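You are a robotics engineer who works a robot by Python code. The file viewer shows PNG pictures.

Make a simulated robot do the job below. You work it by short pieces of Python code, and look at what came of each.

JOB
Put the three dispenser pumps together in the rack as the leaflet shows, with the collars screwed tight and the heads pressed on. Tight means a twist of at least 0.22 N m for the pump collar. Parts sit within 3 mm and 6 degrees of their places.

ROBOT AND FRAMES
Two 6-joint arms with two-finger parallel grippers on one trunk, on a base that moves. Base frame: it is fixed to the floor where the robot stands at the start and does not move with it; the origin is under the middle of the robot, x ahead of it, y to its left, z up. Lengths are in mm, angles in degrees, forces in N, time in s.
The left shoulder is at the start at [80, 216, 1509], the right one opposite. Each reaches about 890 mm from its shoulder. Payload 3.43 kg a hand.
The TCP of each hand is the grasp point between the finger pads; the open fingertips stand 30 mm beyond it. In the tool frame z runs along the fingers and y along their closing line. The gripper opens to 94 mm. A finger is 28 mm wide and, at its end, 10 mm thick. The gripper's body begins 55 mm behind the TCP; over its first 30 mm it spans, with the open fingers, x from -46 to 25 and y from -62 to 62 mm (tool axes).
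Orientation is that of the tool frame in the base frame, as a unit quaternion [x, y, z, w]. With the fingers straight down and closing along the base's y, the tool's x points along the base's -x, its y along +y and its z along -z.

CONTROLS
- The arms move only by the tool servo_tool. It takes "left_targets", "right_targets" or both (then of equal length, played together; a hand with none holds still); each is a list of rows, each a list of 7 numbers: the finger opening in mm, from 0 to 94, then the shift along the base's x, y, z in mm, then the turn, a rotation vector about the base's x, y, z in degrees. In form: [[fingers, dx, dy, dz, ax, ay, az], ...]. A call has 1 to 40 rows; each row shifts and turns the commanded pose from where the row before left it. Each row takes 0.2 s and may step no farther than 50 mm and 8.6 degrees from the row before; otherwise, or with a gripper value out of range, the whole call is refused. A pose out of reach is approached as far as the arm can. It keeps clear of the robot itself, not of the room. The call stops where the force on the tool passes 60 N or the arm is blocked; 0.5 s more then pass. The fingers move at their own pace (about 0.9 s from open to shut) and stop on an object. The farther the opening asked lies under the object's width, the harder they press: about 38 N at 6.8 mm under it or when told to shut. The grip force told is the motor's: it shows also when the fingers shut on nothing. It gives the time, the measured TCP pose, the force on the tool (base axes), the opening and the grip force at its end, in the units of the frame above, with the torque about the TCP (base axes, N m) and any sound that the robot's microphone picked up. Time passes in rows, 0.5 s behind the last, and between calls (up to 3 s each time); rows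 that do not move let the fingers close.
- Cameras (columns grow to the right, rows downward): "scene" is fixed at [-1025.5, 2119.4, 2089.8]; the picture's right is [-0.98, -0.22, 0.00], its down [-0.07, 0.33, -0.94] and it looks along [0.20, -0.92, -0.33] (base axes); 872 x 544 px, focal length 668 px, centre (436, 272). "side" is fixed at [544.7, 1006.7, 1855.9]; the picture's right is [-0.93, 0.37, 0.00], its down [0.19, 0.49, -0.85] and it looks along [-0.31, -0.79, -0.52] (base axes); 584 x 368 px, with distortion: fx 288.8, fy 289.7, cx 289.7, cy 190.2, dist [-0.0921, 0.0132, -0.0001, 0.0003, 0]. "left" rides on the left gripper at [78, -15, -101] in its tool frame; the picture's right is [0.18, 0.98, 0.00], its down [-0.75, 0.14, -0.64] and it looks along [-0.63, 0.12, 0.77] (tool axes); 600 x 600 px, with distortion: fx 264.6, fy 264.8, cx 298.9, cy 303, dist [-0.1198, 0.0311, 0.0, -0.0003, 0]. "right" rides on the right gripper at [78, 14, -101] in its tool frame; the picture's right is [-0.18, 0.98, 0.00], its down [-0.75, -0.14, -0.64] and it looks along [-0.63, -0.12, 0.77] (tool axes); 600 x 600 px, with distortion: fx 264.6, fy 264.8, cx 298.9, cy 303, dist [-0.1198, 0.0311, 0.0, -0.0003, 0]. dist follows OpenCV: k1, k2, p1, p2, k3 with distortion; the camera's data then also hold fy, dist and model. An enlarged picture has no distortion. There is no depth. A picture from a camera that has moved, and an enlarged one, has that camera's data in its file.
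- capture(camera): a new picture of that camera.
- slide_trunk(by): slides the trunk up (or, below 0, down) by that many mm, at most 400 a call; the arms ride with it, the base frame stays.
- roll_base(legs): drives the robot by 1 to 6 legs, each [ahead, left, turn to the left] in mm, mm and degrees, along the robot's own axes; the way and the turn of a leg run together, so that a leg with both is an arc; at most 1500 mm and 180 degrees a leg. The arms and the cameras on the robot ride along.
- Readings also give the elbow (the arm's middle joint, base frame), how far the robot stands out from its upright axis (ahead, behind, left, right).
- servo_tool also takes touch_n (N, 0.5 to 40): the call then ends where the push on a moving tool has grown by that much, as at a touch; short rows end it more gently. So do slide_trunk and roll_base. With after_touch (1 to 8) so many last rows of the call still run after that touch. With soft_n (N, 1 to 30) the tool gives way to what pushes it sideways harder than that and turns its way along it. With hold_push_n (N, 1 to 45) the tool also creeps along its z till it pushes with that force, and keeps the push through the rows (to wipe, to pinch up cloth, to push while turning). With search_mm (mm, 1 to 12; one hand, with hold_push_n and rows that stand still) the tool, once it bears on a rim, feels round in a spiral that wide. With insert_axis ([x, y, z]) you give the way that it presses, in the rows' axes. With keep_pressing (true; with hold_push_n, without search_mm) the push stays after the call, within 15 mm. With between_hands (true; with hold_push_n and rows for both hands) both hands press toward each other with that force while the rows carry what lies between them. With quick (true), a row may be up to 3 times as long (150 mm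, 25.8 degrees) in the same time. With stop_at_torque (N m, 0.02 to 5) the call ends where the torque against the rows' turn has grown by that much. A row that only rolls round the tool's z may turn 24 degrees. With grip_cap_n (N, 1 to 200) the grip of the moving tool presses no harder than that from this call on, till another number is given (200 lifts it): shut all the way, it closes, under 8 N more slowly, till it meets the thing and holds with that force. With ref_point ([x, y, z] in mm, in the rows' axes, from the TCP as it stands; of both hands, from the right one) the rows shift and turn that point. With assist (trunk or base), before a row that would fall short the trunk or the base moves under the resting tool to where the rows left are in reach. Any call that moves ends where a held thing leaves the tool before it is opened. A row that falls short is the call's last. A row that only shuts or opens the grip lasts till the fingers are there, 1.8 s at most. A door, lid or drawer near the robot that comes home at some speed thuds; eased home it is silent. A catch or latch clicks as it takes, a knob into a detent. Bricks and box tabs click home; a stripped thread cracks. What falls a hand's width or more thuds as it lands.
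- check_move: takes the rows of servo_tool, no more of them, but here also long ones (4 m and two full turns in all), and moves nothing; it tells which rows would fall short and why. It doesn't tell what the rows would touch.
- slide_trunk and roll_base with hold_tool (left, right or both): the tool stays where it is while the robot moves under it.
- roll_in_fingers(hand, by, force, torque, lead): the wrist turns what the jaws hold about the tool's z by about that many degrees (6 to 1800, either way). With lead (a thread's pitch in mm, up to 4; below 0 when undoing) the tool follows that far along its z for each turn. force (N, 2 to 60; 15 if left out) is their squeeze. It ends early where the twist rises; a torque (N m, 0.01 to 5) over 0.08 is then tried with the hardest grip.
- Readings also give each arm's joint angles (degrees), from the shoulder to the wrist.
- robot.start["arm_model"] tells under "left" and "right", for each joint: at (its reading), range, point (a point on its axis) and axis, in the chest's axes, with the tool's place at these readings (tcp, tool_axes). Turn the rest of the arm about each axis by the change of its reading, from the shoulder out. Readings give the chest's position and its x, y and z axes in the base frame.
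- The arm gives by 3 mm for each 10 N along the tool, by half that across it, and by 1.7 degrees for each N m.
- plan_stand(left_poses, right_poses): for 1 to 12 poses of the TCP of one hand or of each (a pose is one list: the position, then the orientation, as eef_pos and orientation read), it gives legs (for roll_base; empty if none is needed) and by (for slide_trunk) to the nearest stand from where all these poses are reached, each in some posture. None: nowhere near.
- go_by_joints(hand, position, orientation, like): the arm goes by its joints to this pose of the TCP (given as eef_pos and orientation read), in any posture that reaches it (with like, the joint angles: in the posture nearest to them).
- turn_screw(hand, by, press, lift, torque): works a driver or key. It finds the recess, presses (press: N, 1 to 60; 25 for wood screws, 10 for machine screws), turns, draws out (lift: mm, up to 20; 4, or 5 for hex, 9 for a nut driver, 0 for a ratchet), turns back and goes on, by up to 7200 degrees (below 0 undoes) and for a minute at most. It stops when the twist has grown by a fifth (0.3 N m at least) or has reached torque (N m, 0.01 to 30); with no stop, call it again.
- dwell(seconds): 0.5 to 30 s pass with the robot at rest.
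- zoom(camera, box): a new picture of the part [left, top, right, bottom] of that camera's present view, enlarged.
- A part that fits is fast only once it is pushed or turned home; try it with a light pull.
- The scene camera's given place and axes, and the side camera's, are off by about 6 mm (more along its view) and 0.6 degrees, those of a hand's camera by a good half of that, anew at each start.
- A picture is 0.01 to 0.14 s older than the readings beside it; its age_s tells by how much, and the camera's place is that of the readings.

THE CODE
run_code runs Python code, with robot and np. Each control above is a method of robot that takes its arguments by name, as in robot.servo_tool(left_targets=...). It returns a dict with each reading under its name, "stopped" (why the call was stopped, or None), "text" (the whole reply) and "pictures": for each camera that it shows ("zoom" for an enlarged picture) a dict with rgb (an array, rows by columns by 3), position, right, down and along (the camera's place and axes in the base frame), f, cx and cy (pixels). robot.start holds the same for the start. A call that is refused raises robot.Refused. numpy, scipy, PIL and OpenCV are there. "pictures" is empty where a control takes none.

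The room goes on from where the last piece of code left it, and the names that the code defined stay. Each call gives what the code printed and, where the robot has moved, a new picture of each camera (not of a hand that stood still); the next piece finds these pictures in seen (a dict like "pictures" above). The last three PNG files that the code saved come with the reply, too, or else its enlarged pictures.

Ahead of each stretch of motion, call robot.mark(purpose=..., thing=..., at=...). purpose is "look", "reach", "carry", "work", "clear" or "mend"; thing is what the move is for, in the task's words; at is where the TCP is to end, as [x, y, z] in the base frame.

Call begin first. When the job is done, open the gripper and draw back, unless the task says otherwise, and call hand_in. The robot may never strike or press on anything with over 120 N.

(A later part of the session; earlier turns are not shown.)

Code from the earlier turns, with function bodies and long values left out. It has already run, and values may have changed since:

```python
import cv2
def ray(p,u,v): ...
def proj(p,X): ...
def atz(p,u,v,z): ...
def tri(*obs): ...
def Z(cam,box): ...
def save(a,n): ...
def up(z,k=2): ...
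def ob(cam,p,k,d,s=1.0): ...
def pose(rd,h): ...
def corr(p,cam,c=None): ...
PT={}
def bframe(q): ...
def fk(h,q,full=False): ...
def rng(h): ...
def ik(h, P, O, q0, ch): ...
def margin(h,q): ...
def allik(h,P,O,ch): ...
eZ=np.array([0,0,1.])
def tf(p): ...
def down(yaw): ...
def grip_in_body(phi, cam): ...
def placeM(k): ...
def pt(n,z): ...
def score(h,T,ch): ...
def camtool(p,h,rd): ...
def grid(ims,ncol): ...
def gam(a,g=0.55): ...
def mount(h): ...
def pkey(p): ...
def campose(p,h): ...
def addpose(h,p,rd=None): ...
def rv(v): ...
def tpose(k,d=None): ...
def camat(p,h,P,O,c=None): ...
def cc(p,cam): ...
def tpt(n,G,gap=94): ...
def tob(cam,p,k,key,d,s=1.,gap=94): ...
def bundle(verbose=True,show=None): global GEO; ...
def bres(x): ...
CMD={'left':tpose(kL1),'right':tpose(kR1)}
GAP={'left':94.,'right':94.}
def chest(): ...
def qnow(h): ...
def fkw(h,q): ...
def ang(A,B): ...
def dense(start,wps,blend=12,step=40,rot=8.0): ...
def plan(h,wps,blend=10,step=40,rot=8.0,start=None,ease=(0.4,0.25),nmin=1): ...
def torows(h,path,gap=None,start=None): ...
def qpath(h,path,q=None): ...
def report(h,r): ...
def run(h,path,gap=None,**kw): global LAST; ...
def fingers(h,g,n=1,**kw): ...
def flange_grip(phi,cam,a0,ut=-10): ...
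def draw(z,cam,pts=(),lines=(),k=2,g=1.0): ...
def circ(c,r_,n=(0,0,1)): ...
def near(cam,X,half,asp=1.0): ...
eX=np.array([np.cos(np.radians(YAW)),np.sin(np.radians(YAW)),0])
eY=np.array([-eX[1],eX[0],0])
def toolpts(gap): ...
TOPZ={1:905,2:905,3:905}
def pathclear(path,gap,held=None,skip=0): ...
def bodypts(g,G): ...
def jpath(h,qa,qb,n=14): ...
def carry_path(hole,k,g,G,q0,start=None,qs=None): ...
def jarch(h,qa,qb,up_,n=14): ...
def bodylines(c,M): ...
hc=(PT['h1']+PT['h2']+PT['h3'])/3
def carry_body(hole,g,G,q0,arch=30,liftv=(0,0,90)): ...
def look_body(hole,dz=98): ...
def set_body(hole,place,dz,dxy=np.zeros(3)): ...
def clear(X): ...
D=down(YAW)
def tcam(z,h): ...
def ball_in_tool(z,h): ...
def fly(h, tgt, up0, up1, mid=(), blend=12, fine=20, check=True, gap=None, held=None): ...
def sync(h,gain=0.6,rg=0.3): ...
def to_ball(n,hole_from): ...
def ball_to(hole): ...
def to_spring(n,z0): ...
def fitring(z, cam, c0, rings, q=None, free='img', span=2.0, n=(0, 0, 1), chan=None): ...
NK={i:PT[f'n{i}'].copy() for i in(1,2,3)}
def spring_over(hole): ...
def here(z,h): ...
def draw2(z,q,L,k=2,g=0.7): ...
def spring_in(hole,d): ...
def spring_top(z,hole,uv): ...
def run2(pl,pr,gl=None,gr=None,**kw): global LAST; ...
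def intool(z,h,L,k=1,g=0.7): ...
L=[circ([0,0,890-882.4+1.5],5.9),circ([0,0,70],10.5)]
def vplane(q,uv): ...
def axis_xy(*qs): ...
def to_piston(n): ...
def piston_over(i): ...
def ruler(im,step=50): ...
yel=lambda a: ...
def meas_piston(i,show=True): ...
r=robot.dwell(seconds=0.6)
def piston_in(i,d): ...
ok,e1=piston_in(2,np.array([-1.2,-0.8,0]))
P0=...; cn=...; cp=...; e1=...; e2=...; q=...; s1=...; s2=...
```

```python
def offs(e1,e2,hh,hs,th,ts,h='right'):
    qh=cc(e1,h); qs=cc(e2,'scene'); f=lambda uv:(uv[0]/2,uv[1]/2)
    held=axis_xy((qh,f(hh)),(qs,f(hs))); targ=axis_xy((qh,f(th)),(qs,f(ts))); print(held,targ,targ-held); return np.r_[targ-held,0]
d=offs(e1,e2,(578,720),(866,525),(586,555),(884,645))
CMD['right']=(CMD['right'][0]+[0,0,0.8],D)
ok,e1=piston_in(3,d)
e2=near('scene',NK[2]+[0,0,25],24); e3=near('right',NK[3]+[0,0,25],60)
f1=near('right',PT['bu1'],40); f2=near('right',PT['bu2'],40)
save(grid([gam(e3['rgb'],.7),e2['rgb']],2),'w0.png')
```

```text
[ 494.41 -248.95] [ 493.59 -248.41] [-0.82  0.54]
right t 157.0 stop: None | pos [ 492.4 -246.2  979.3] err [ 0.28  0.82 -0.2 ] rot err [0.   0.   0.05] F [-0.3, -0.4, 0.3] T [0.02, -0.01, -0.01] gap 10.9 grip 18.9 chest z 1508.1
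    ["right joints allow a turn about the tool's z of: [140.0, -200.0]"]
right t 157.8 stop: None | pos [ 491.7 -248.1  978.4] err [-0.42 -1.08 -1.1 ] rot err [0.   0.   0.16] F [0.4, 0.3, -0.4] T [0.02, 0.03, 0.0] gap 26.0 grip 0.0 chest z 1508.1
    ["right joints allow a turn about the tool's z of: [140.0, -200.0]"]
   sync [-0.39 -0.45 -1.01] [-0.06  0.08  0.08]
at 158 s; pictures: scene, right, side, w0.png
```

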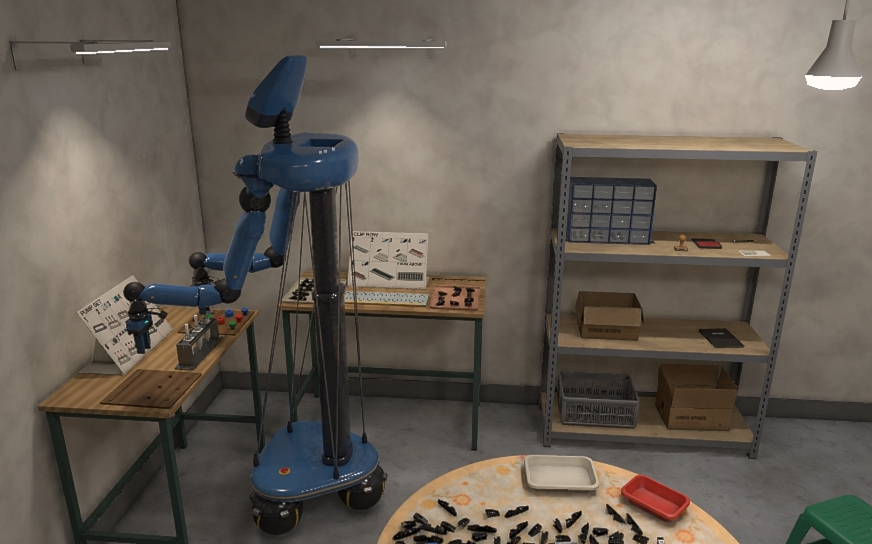

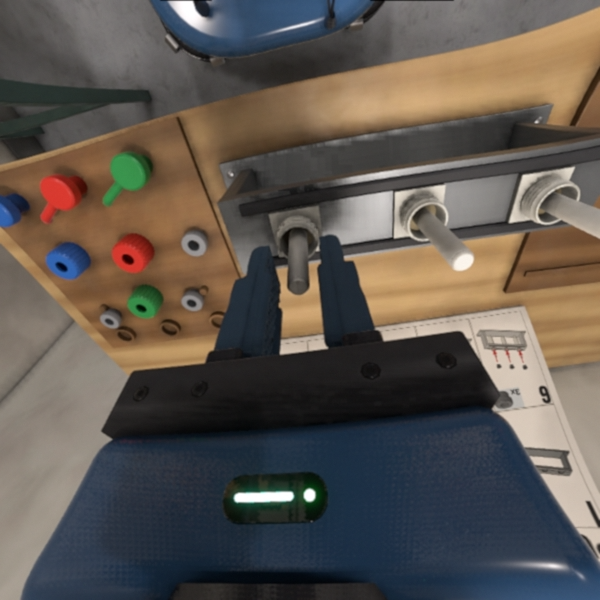

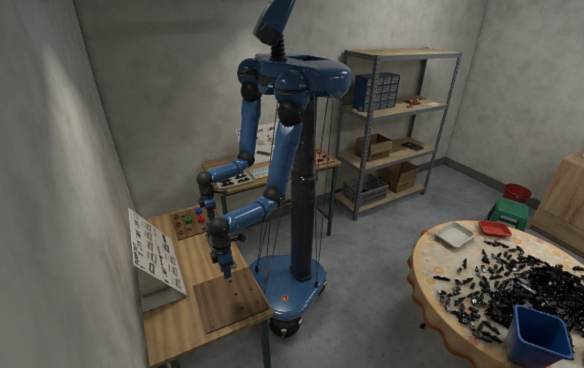

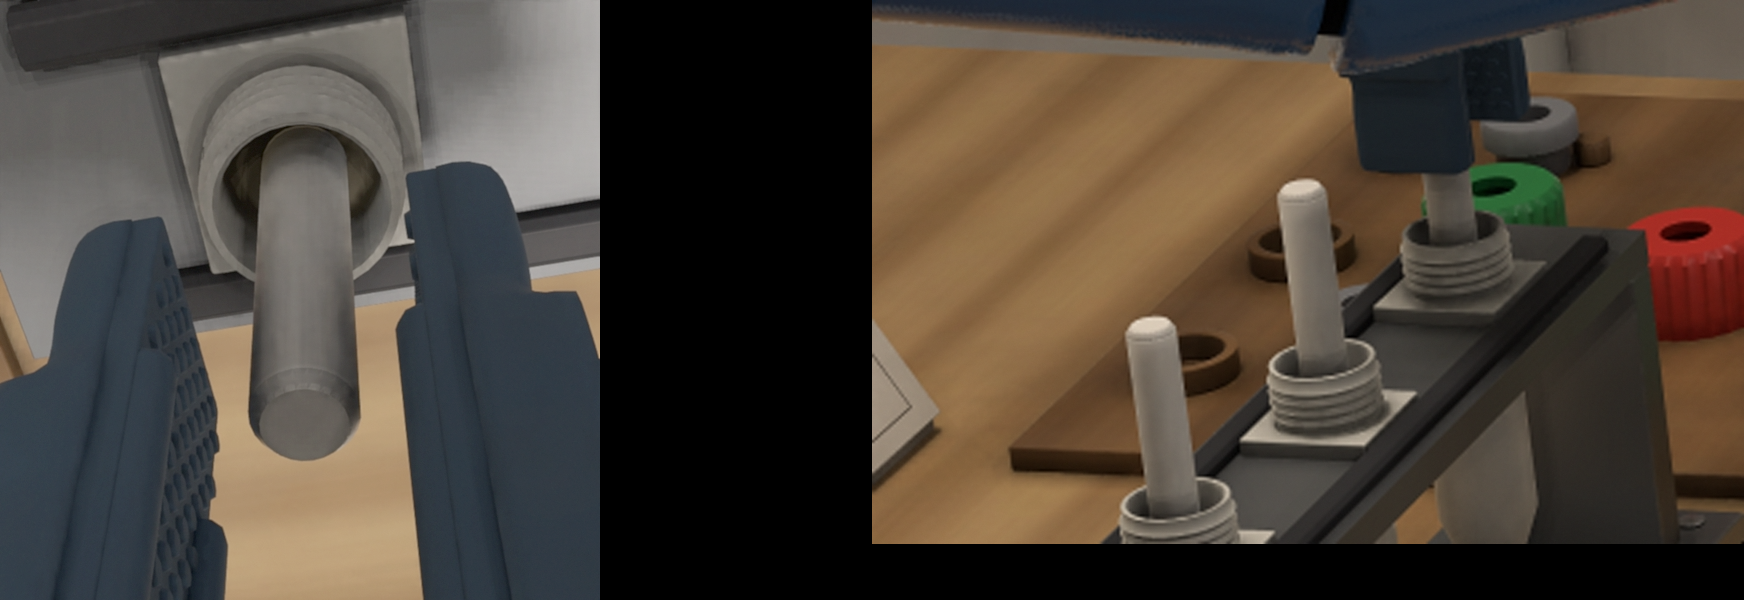

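```python
pick=(np.r_[PT['bu1'][:2],849.0],D)
pr=fly('right',pick,1020,1000,blend=8); print(np.array([p for p,o in pr[:5]])-CMD['right'][0],pathclear(pr[:-3],40,skip=2))
pl=plan('left',[(np.array([585.,165.,905.]),D)],nmin=len(pr)); print(qpath('left',pl)[0][-1],pathclear(pl,30))
robot.mark(purpose='reach',thing='first bush',at=list(map(float,pick[0])))
r=run2(pl,pr,30,[26]*2+[39]*(len(pr)-2)); sync('right',0.3,0)
b2=near('right',PT['bu1'],50); e2=near('scene',NK[2]+[0,0,25],26)
LB=[circ([0,0,849-825.6],13.4),circ([0,0,849-825.6],6.4)]
save(grid([intool(b2,'right',LB),e2['rgb']],2),'w0.png')
```

```text
11 rows; margin 6.5 every row is in reach
[[   0.     -0.     13.43]
 [   1.82   -4.69   38.43]
 [  15.53  -40.07   34.14]
 [  29.22  -75.4    28.1 ]
 [  42.83 -110.49   20.99]] {'table': (58, 7), 'rack': (34, 7), 'top1': (161, 2), 'top2': (79, 2), 'top3': (7, 2), 'leaf': (175, 7)}
[ 20.01  32.5   43.53   0.   -76.04 -20.16] {'table': (68, 10), 'rack': (164, 10), 'top1': (178, 10), 'top2': (262, 5), 'top3': (344, 6), 'leaf': (999, 0)}
left t 160.5 stop: None | pos [586.6 165.2 905.1] err [1.6 0.2 0.1] rot err [-0.11 -0.01 -0.07] F [-0.6, 0.9, 0.3] T [0.02, 0.0, 0.01] gap 29.6 grip 0.1 chest z 1508.1
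    ["left joints allow a turn about the tool's z of: [150.0, -190.0]", "right joints allow a turn about the tool's z of: [150.0, -180.0]"]
right t 160.5 stop: None | pos [ 535.5 -363.5  848.4] err [-1.7   0.57 -0.6 ] rot err [0.   0.   0.16] F [-0.4, 0.5, -0.1] T [-0.03, 0.0, 0.02] gap 39.1 grip 0.1 chest z 1508.1
    ["left joints allow a turn about the tool's z of: [150.0, -190.0]", "right joints allow a turn about the tool's z of: [150.0, -180.0]"]
   sync [-1.04 -0.15 -0.75] [-0.09  0.01  0.13]
at 160 s; pictures: scene, right, left, side, w0.png
```

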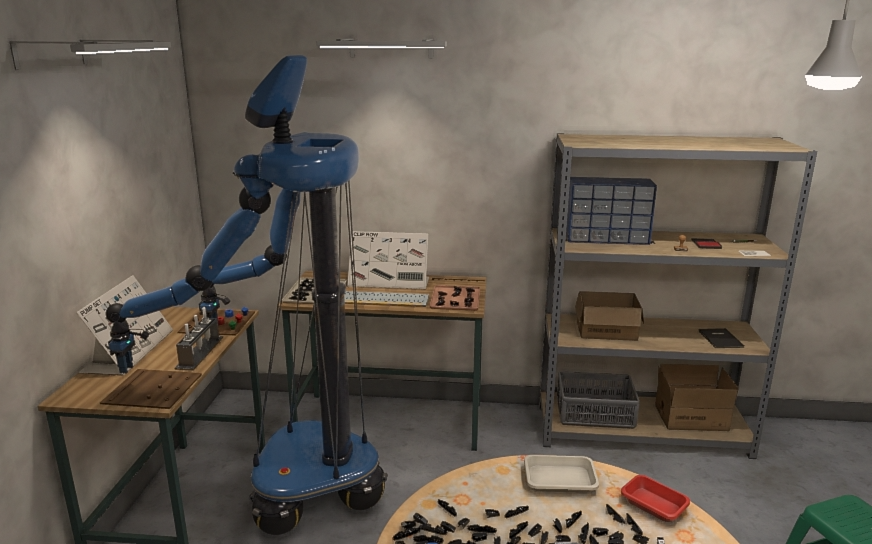

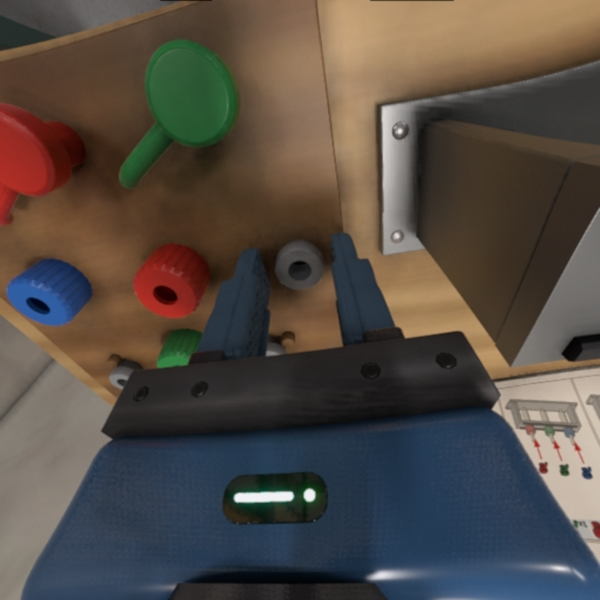

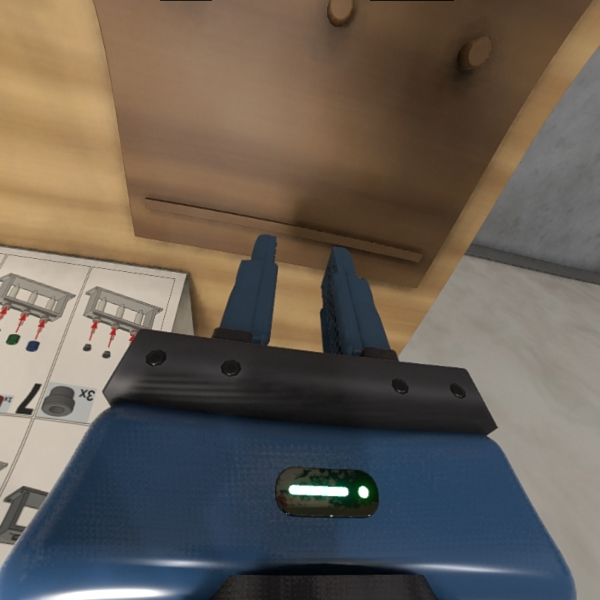

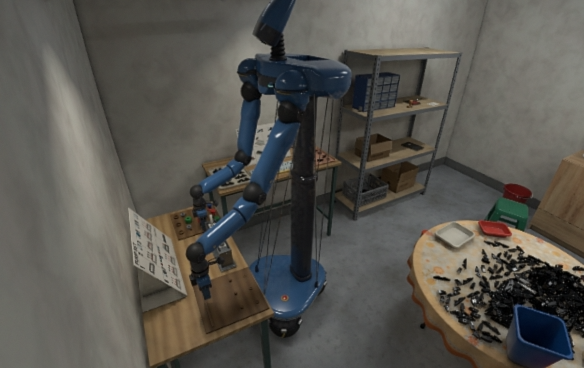

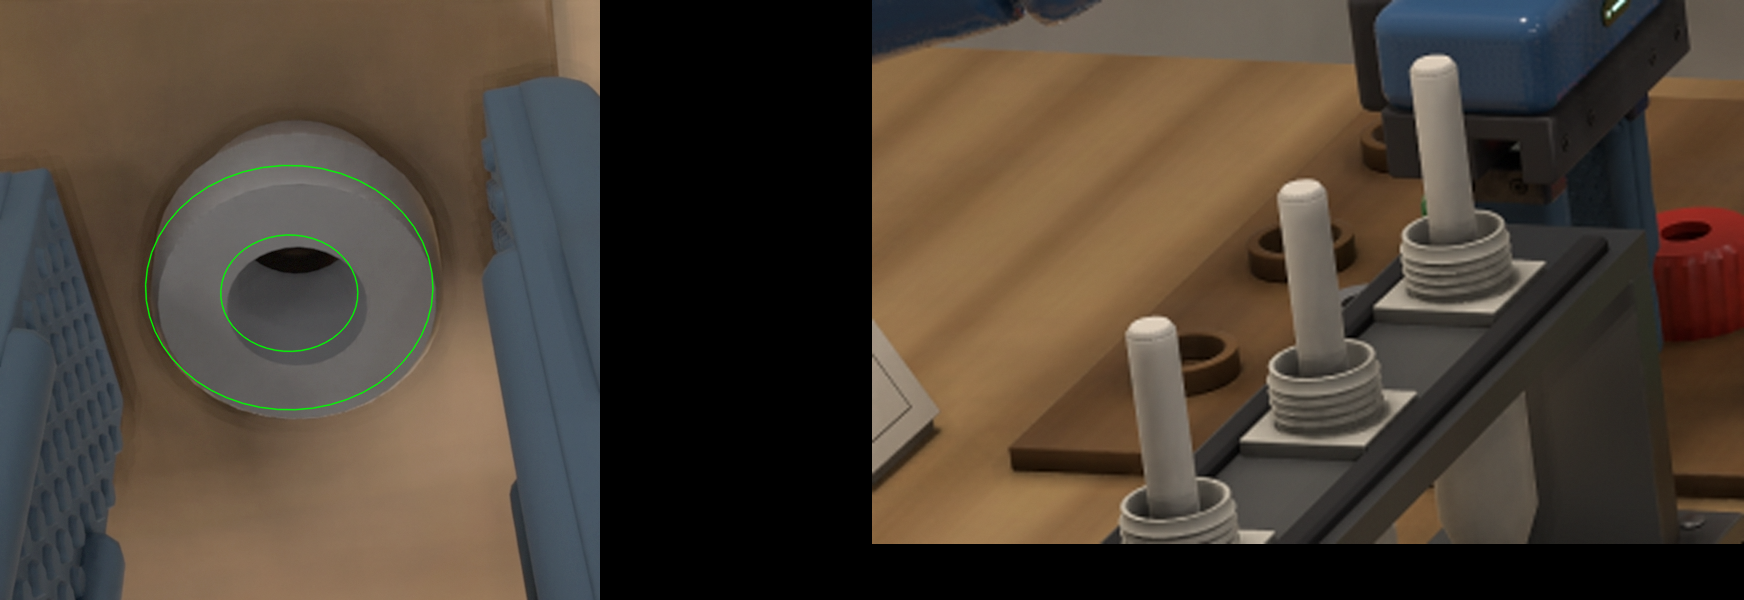

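```python
def over_stem(i,zt,thing,dxy=np.zeros(3),O=None,zup=1005,held=((0,0,43),(11,0,43),(0,11,43),(0,-11,43))):
    O=D if O is None else O
    tgt=(np.r_[NK[i][:2],zt]+dxy,O); top=zt+7
    mid=[] if i==3 else [(np.r_[(hc+42*eX-100*eY)[:2],top],O),(np.r_[(NK[i]+30*eX-35*eY)[:2],top],O)]
    path=fly('right',tgt,zup,top,mid=mid,blend=9); print(np.array([p for p,o in path[:3]])-CMD['right'][0],pathclear(path[:-3],GAP['right']+4,np.array(held,float),skip=3))
    robot.mark(purpose='carry',thing=f'{thing} to pump {i} from the left',at=[float(NK[i][0]),float(NK[i][1]),955.])
    r=run('right',path)
    e1=near('right',NK[i]+[0,0,45],55); e2=near('scene',NK[i]+[0,0,42],16)
    return e1,e2
r=fingers('right',22.5)
e1,e2=over_stem(3,1019,'bush',-1.2*eX)
save(gam(up(e1),.7),'w1.png'); save(gam(up(e2),.8),'w2.png')
```

```text
right t 161.4 stop: None | pos [ 536.9 -363.1  849.6] err [0.01 1.02 0.82] rot err [0.   0.   0.16] F [-0.1, 0.2, 0.8] T [-0.02, 0.03, 0.01] gap 26.7 grip 21.9 chest z 1508.1
    ["right joints allow a turn about the tool's z of: [150.0, -180.0]"]
10 rows; margin 5.4 every row is in reach
[[ 0.    0.   13.91]
 [ 0.    0.   41.72]
 [ 0.    0.   81.46]] {'table': (120, 3), 'rack': (58, 3), 'top1': (171, 6), 'top2': (89, 6), 'top3': (13, 6), 'leaf': (218, 3)}
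right t 163.8 stop: None | pos [ 492.4 -245.4 1020.4] err [0.66 2.31 1.4 ] rot err [0.   0.   0.16] F [-0.4, 0.5, 0.5] T [-0.02, 0.02, 0.01] gap 26.7 grip 22.5 chest z 1508.1
    ["right joints allow a turn about the tool's z of: [140.0, -200.0]"]
at 164 s; pictures: scene, right, side, w1.png, w2.png
```

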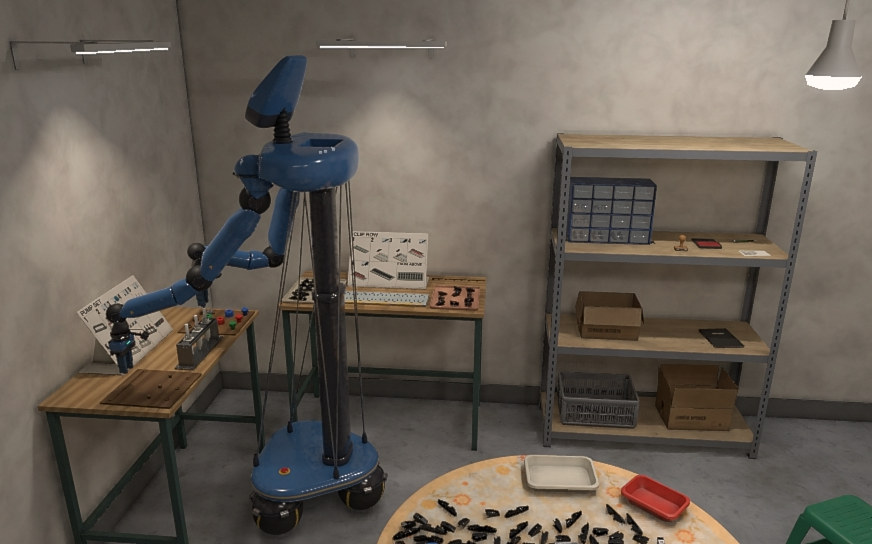

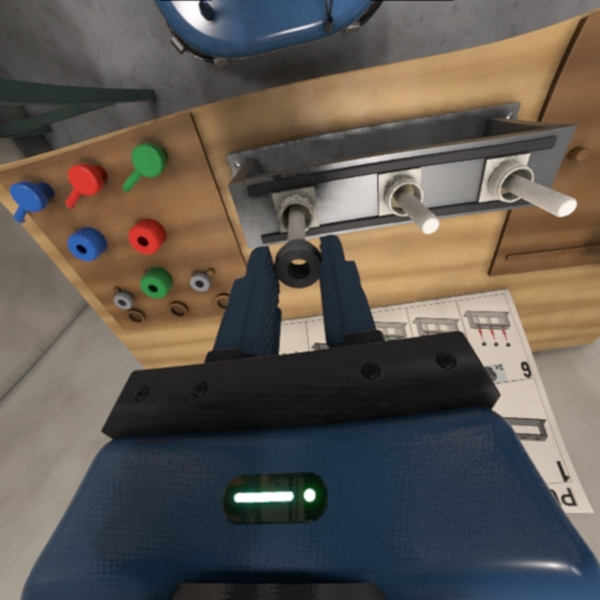

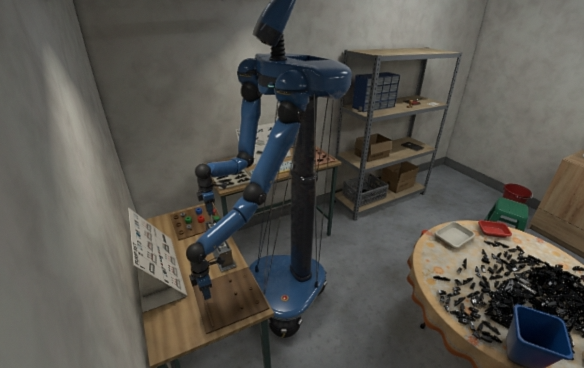

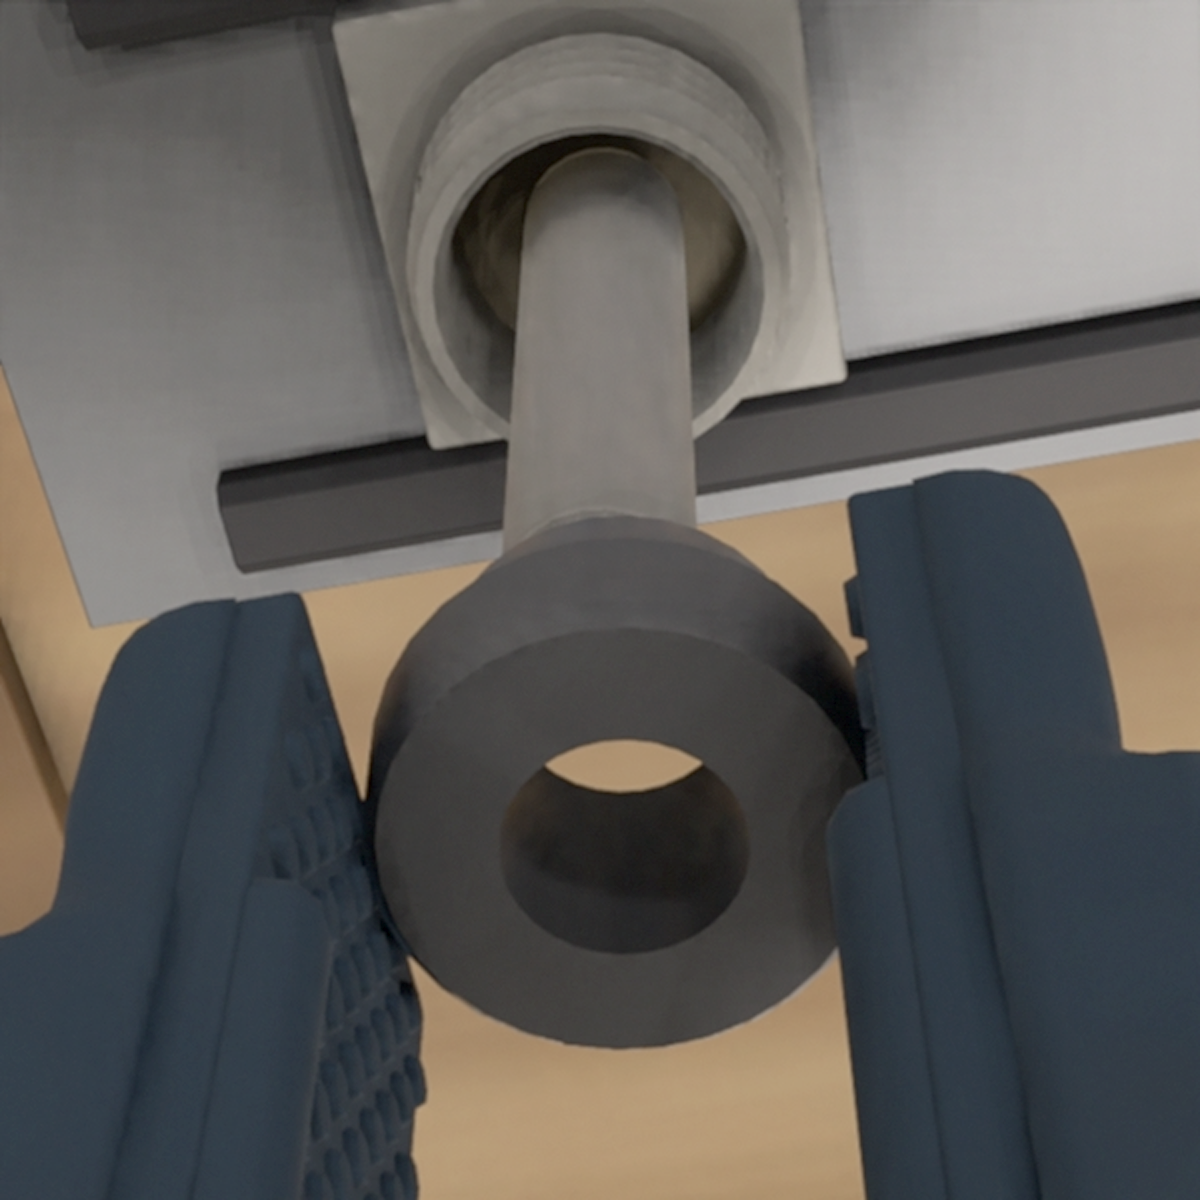

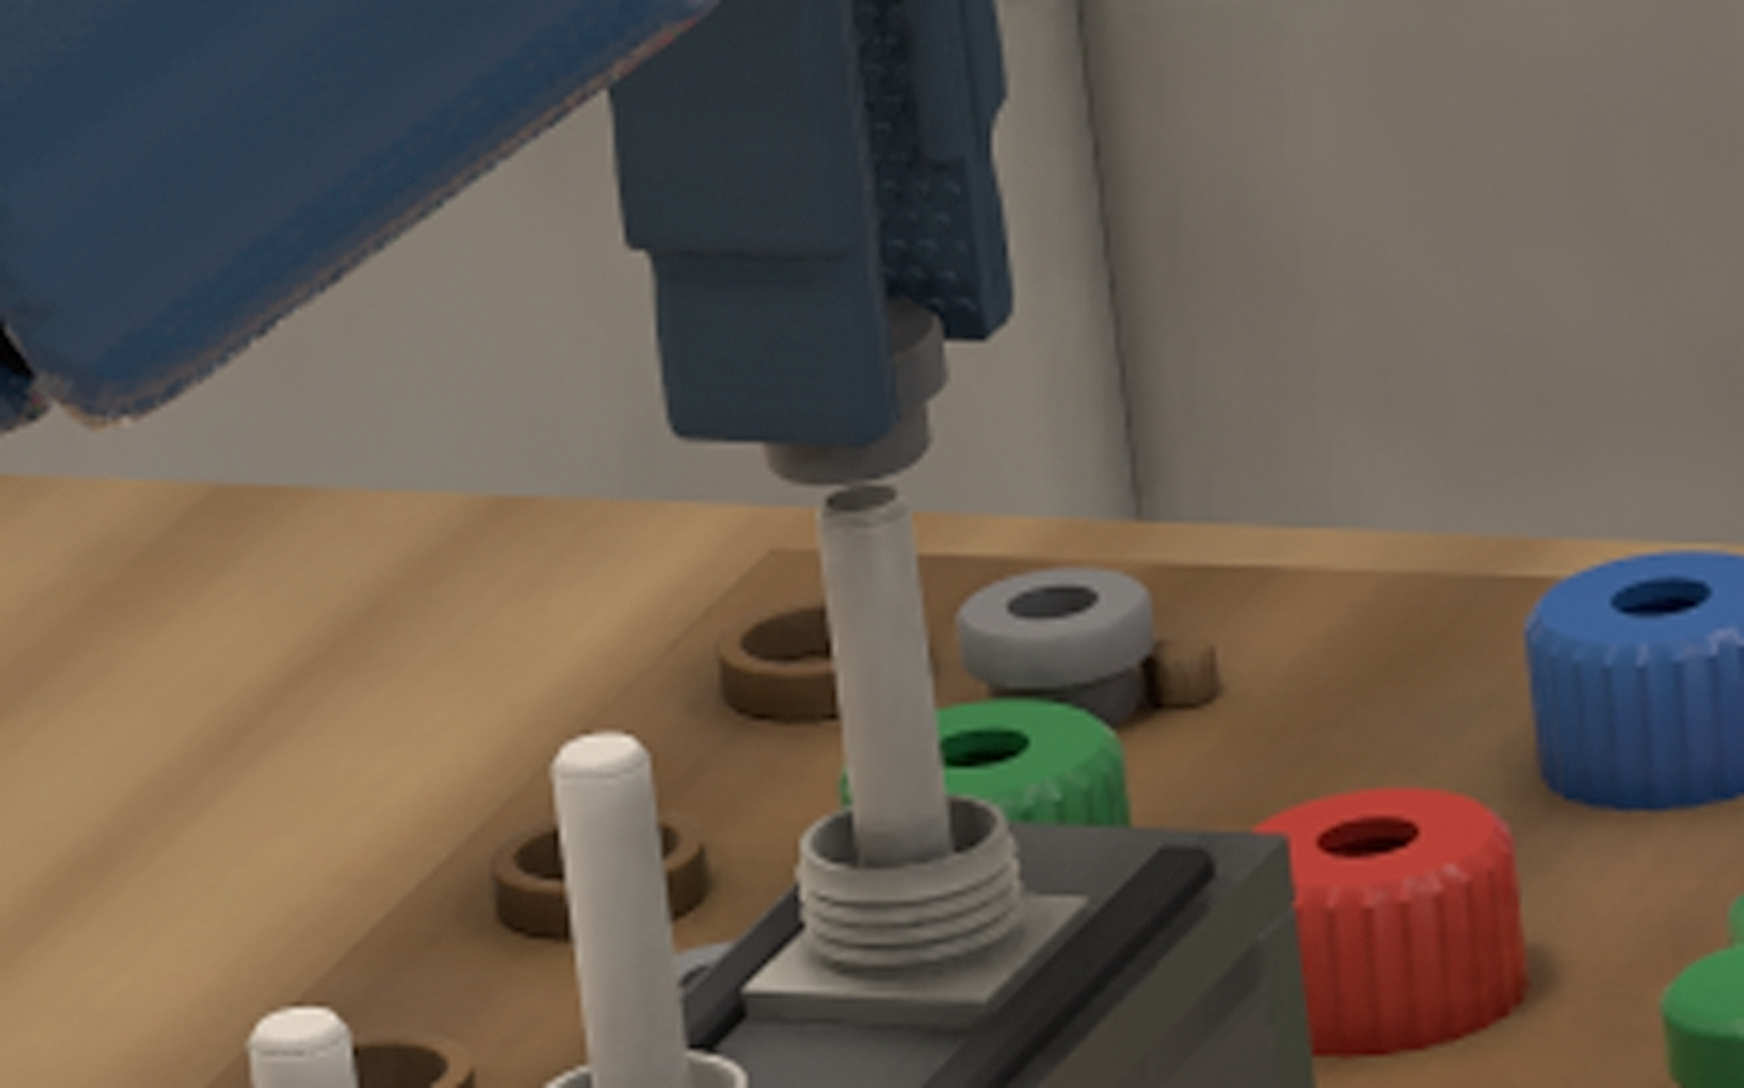

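```python
d=offs(e1,e2,(624.5,846),(848,450),(600,520),(863,520)); dn=offs(e1,e2,(624.5,846),(848,450),(598,280),(908.5,870))
def slide_on(d,dn,zend,z1=3.0,zmid=975,tn=4,step=5):
    P,O=CMD['right']
    wps=[(P+d-z1*eZ,O),(P+d-(z1+14)*eZ,O),(np.r_[(P+dn)[:2],zmid],O),(np.r_[(P+dn)[:2],zend],O)]
    return run('right',plan('right',wps,blend=0.7,step=step,ease=(0.5,0.5)),touch_n=tn)
CMD['right']=(CMD['right'][0]+[0,0,1.0],D)
r=slide_on(d,dn,951.5)
e1=near('right',NK[3]+[0,0,15],55); e2=near('scene',NK[3]+[0,0,12],16)
save(grid([gam(e1['rgb'],.7),gam(e2['rgb'],.8)],2),'w0.png')
```

```text
[ 493.66 -246.19] [ 493.7  -247.72] [ 0.04 -1.53]
[ 493.66 -246.19] [ 493.63 -248.08] [-0.04 -1.89]
right t 167.4 stop: stopped in row 15 (right hand): the force on the tool changed by as much as was asked; the commanded pose now lies on the row's line, as far along as the tool got | pos [ 492.6 -249.2  954.8] err [0.89 0.4  3.3 ] rot err [0.   0.   0.16] F [0.2, 0.4, 1.4] T [0.02, -0.02, 0.04] gap 26.7 grip 22.4 chest z 1508.1
    ["right joints allow a turn about the tool's z of: [140.0, -200.0]", "stopped in row 15 (right hand): the force on the tool changed by as much as was asked; the commanded pose now lies on the row's line, as far along as the tool got"]
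at 167 s; pictures: scene, right, side, w0.png
```

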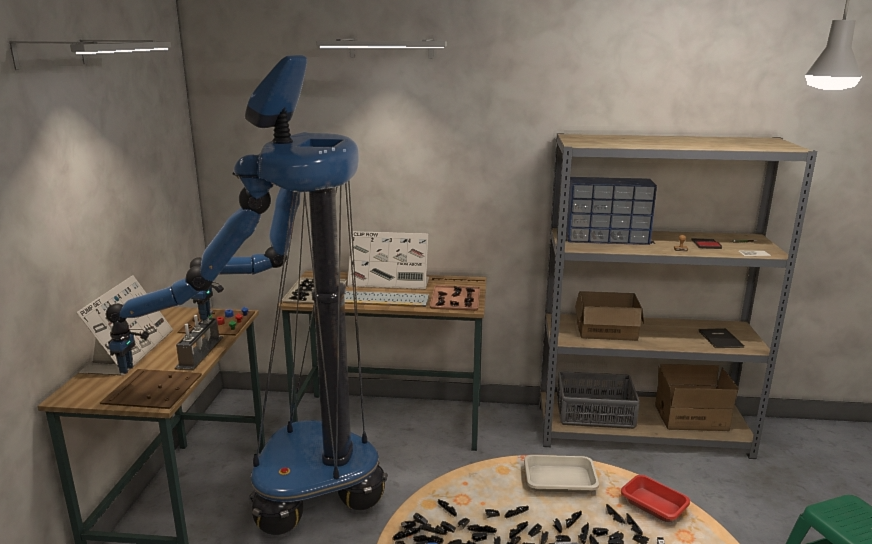

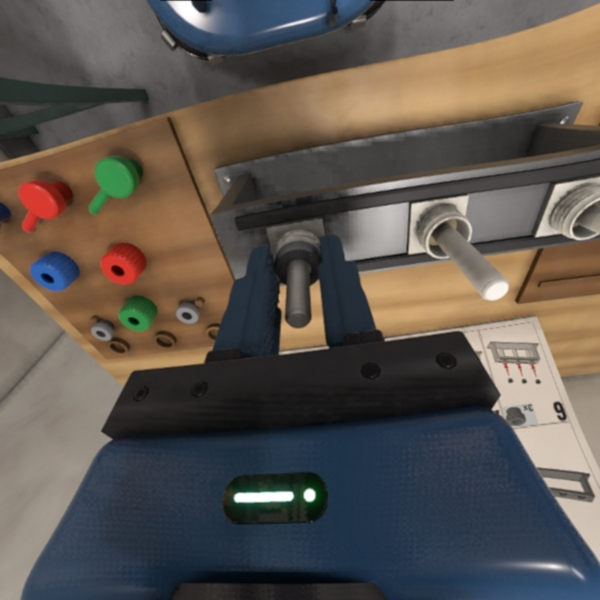

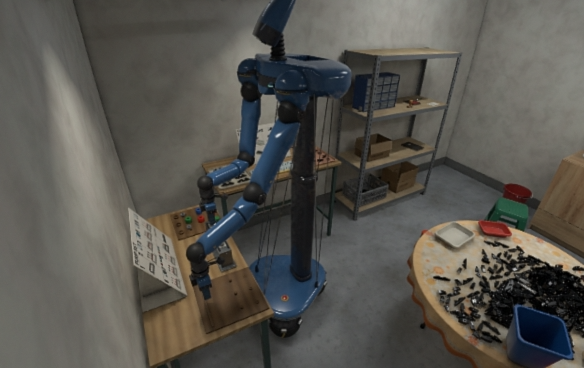

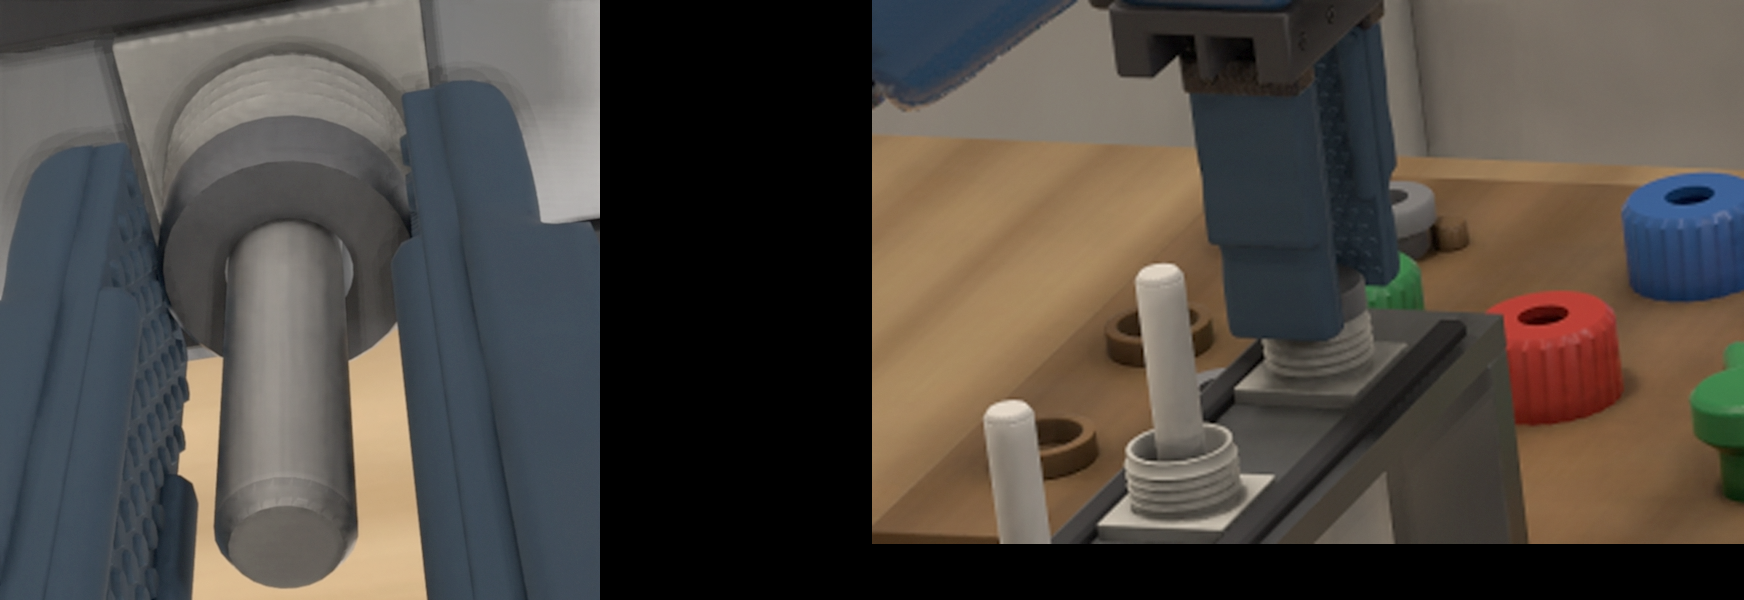

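```python
def to_part(n,z,gap,thing,O=None,zup=1018,z1=950,mid=()):
    O=D if O is None else O
    pick=(np.r_[PT[n][:2],z],O)
    path=fly('right',pick,zup,z1,mid=mid,blend=8); print(np.array([p for p,o in path[:4]])-CMD['right'][0],pathclear(path[:-3],gap,skip=3))
    robot.mark(purpose='reach',thing=thing,at=list(map(float,pick[0])))
    g=[GAP['right']]*3+[gap]*(len(path)-3)
    r=run('right',path,g); sync('right',0.3,0)
    return near('right',PT[n],50)
robot.mark(purpose='clear',thing='first bush',at=list(map(float,CMD['right'][0]+[0,0,60])))
r=fingers('right',39); CMD['right']=(CMD['right'][0],D); sync('right',0.5,0)
b2=to_part('bu2',849,39,'second bush',mid=[(np.r_[(hc+50*eX-170*eY)[:2],1005],D)])
e3=near('scene',NK[3]+[0,0,12],16)
save(grid([intool(b2,'right',LB),e3['rgb']],2),'w0.png')
c,uv,s_=fitring(b2,'right',np.r_[CMD['right'][0][:2],825.6],[(6.4,0,0),(13.4,0,0)],q=here(b2,'right'),span=3); off=c-CMD['right'][0]; print('bush in hand',off,s_); off[2]=0
r=fingers('right',22.5)
e1,e2=over_stem(2,1019,'bush',-(off@eX)*eX)
save(gam(up(e1),.7),'w1.png'); save(gam(up(e2),.8),'w2.png')
```

```text
right t 168.4 stop: None | pos [ 492.6 -250.   953.2] err [ 0.  -0.8 -1.6] rot err [0. 0. 0.] F [0.5, -0.7, -0.5] T [0.01, 0.02, 0.0] gap 38.6 grip 0.2 chest z 1508.1
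    ["right joints allow a turn about the tool's z of: [140.0, -200.0]"]
   sync [-0.37 -1.02 -1.92] [-0.04  0.05  0.1 ]
13 rows; margin 6.8 every row is in reach
[[  0.     0.    12.61]
 [  0.    -0.    37.83]
 [  9.44 -12.04  62.03]
 [ 31.48 -40.14  57.33]] {'table': (55, 9), 'rack': (64, 5), 'top1': (166, 3), 'top2': (84, 3), 'top3': (5, 3), 'leaf': (112, 9)}
right t 171.4 stop: None | pos [ 616.7 -392.7  849.7] err [ 0.02 -0.55  0.7 ] rot err [0.   0.   0.16] F [-0.2, 0.8, 0.0] T [-0.01, -0.01, 0.03] gap 38.6 grip 0.1 chest z 1508.1
    ["right joints allow a turn about the tool's z of: [160.0, -180.0]"]
   sync [ 0.22 -0.51  1.8 ] [0.02 0.04 0.07]
bush in hand [  0.     0.4  -23.94] 0.5512050509024198
right t 172.4 stop: None | pos [ 616.4 -392.7  849.3] err [-0.35 -0.39 -0.24] rot err [0.   0.   0.16] F [0.4, -0.6, 0.4] T [-0.02, -0.01, 0.0] gap 26.7 grip 22.4 chest z 1508.1
    ["right joints allow a turn about the tool's z of: [160.0, -180.0]"]
14 rows; margin 6.9 every row is in reach
[[ 0.    0.   13.4 ]
 [ 0.    0.   40.19]
 [ 0.    0.   78.46]] {'table': (116, 3), 'rack': (75, 7), 'top1': (81, 10), 'top2': (14, 10), 'top3': (11, 9), 'leaf': (154, 3)}
right t 175.6 stop: None | pos [ 480.7 -163.2 1019.2] err [-2.05  0.32  0.2 ] rot err [0.   0.   0.16] F [-0.3, 0.1, 0.3] T [-0.02, 0.0, 0.01] gap 26.6 grip 22.6 chest z 1508.1
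    ["right joints allow a turn about the tool's z of: [130.0, -210.0]"]
at 176 s; pictures: scene, right, side, w0.png, w1.png, w2.png
```

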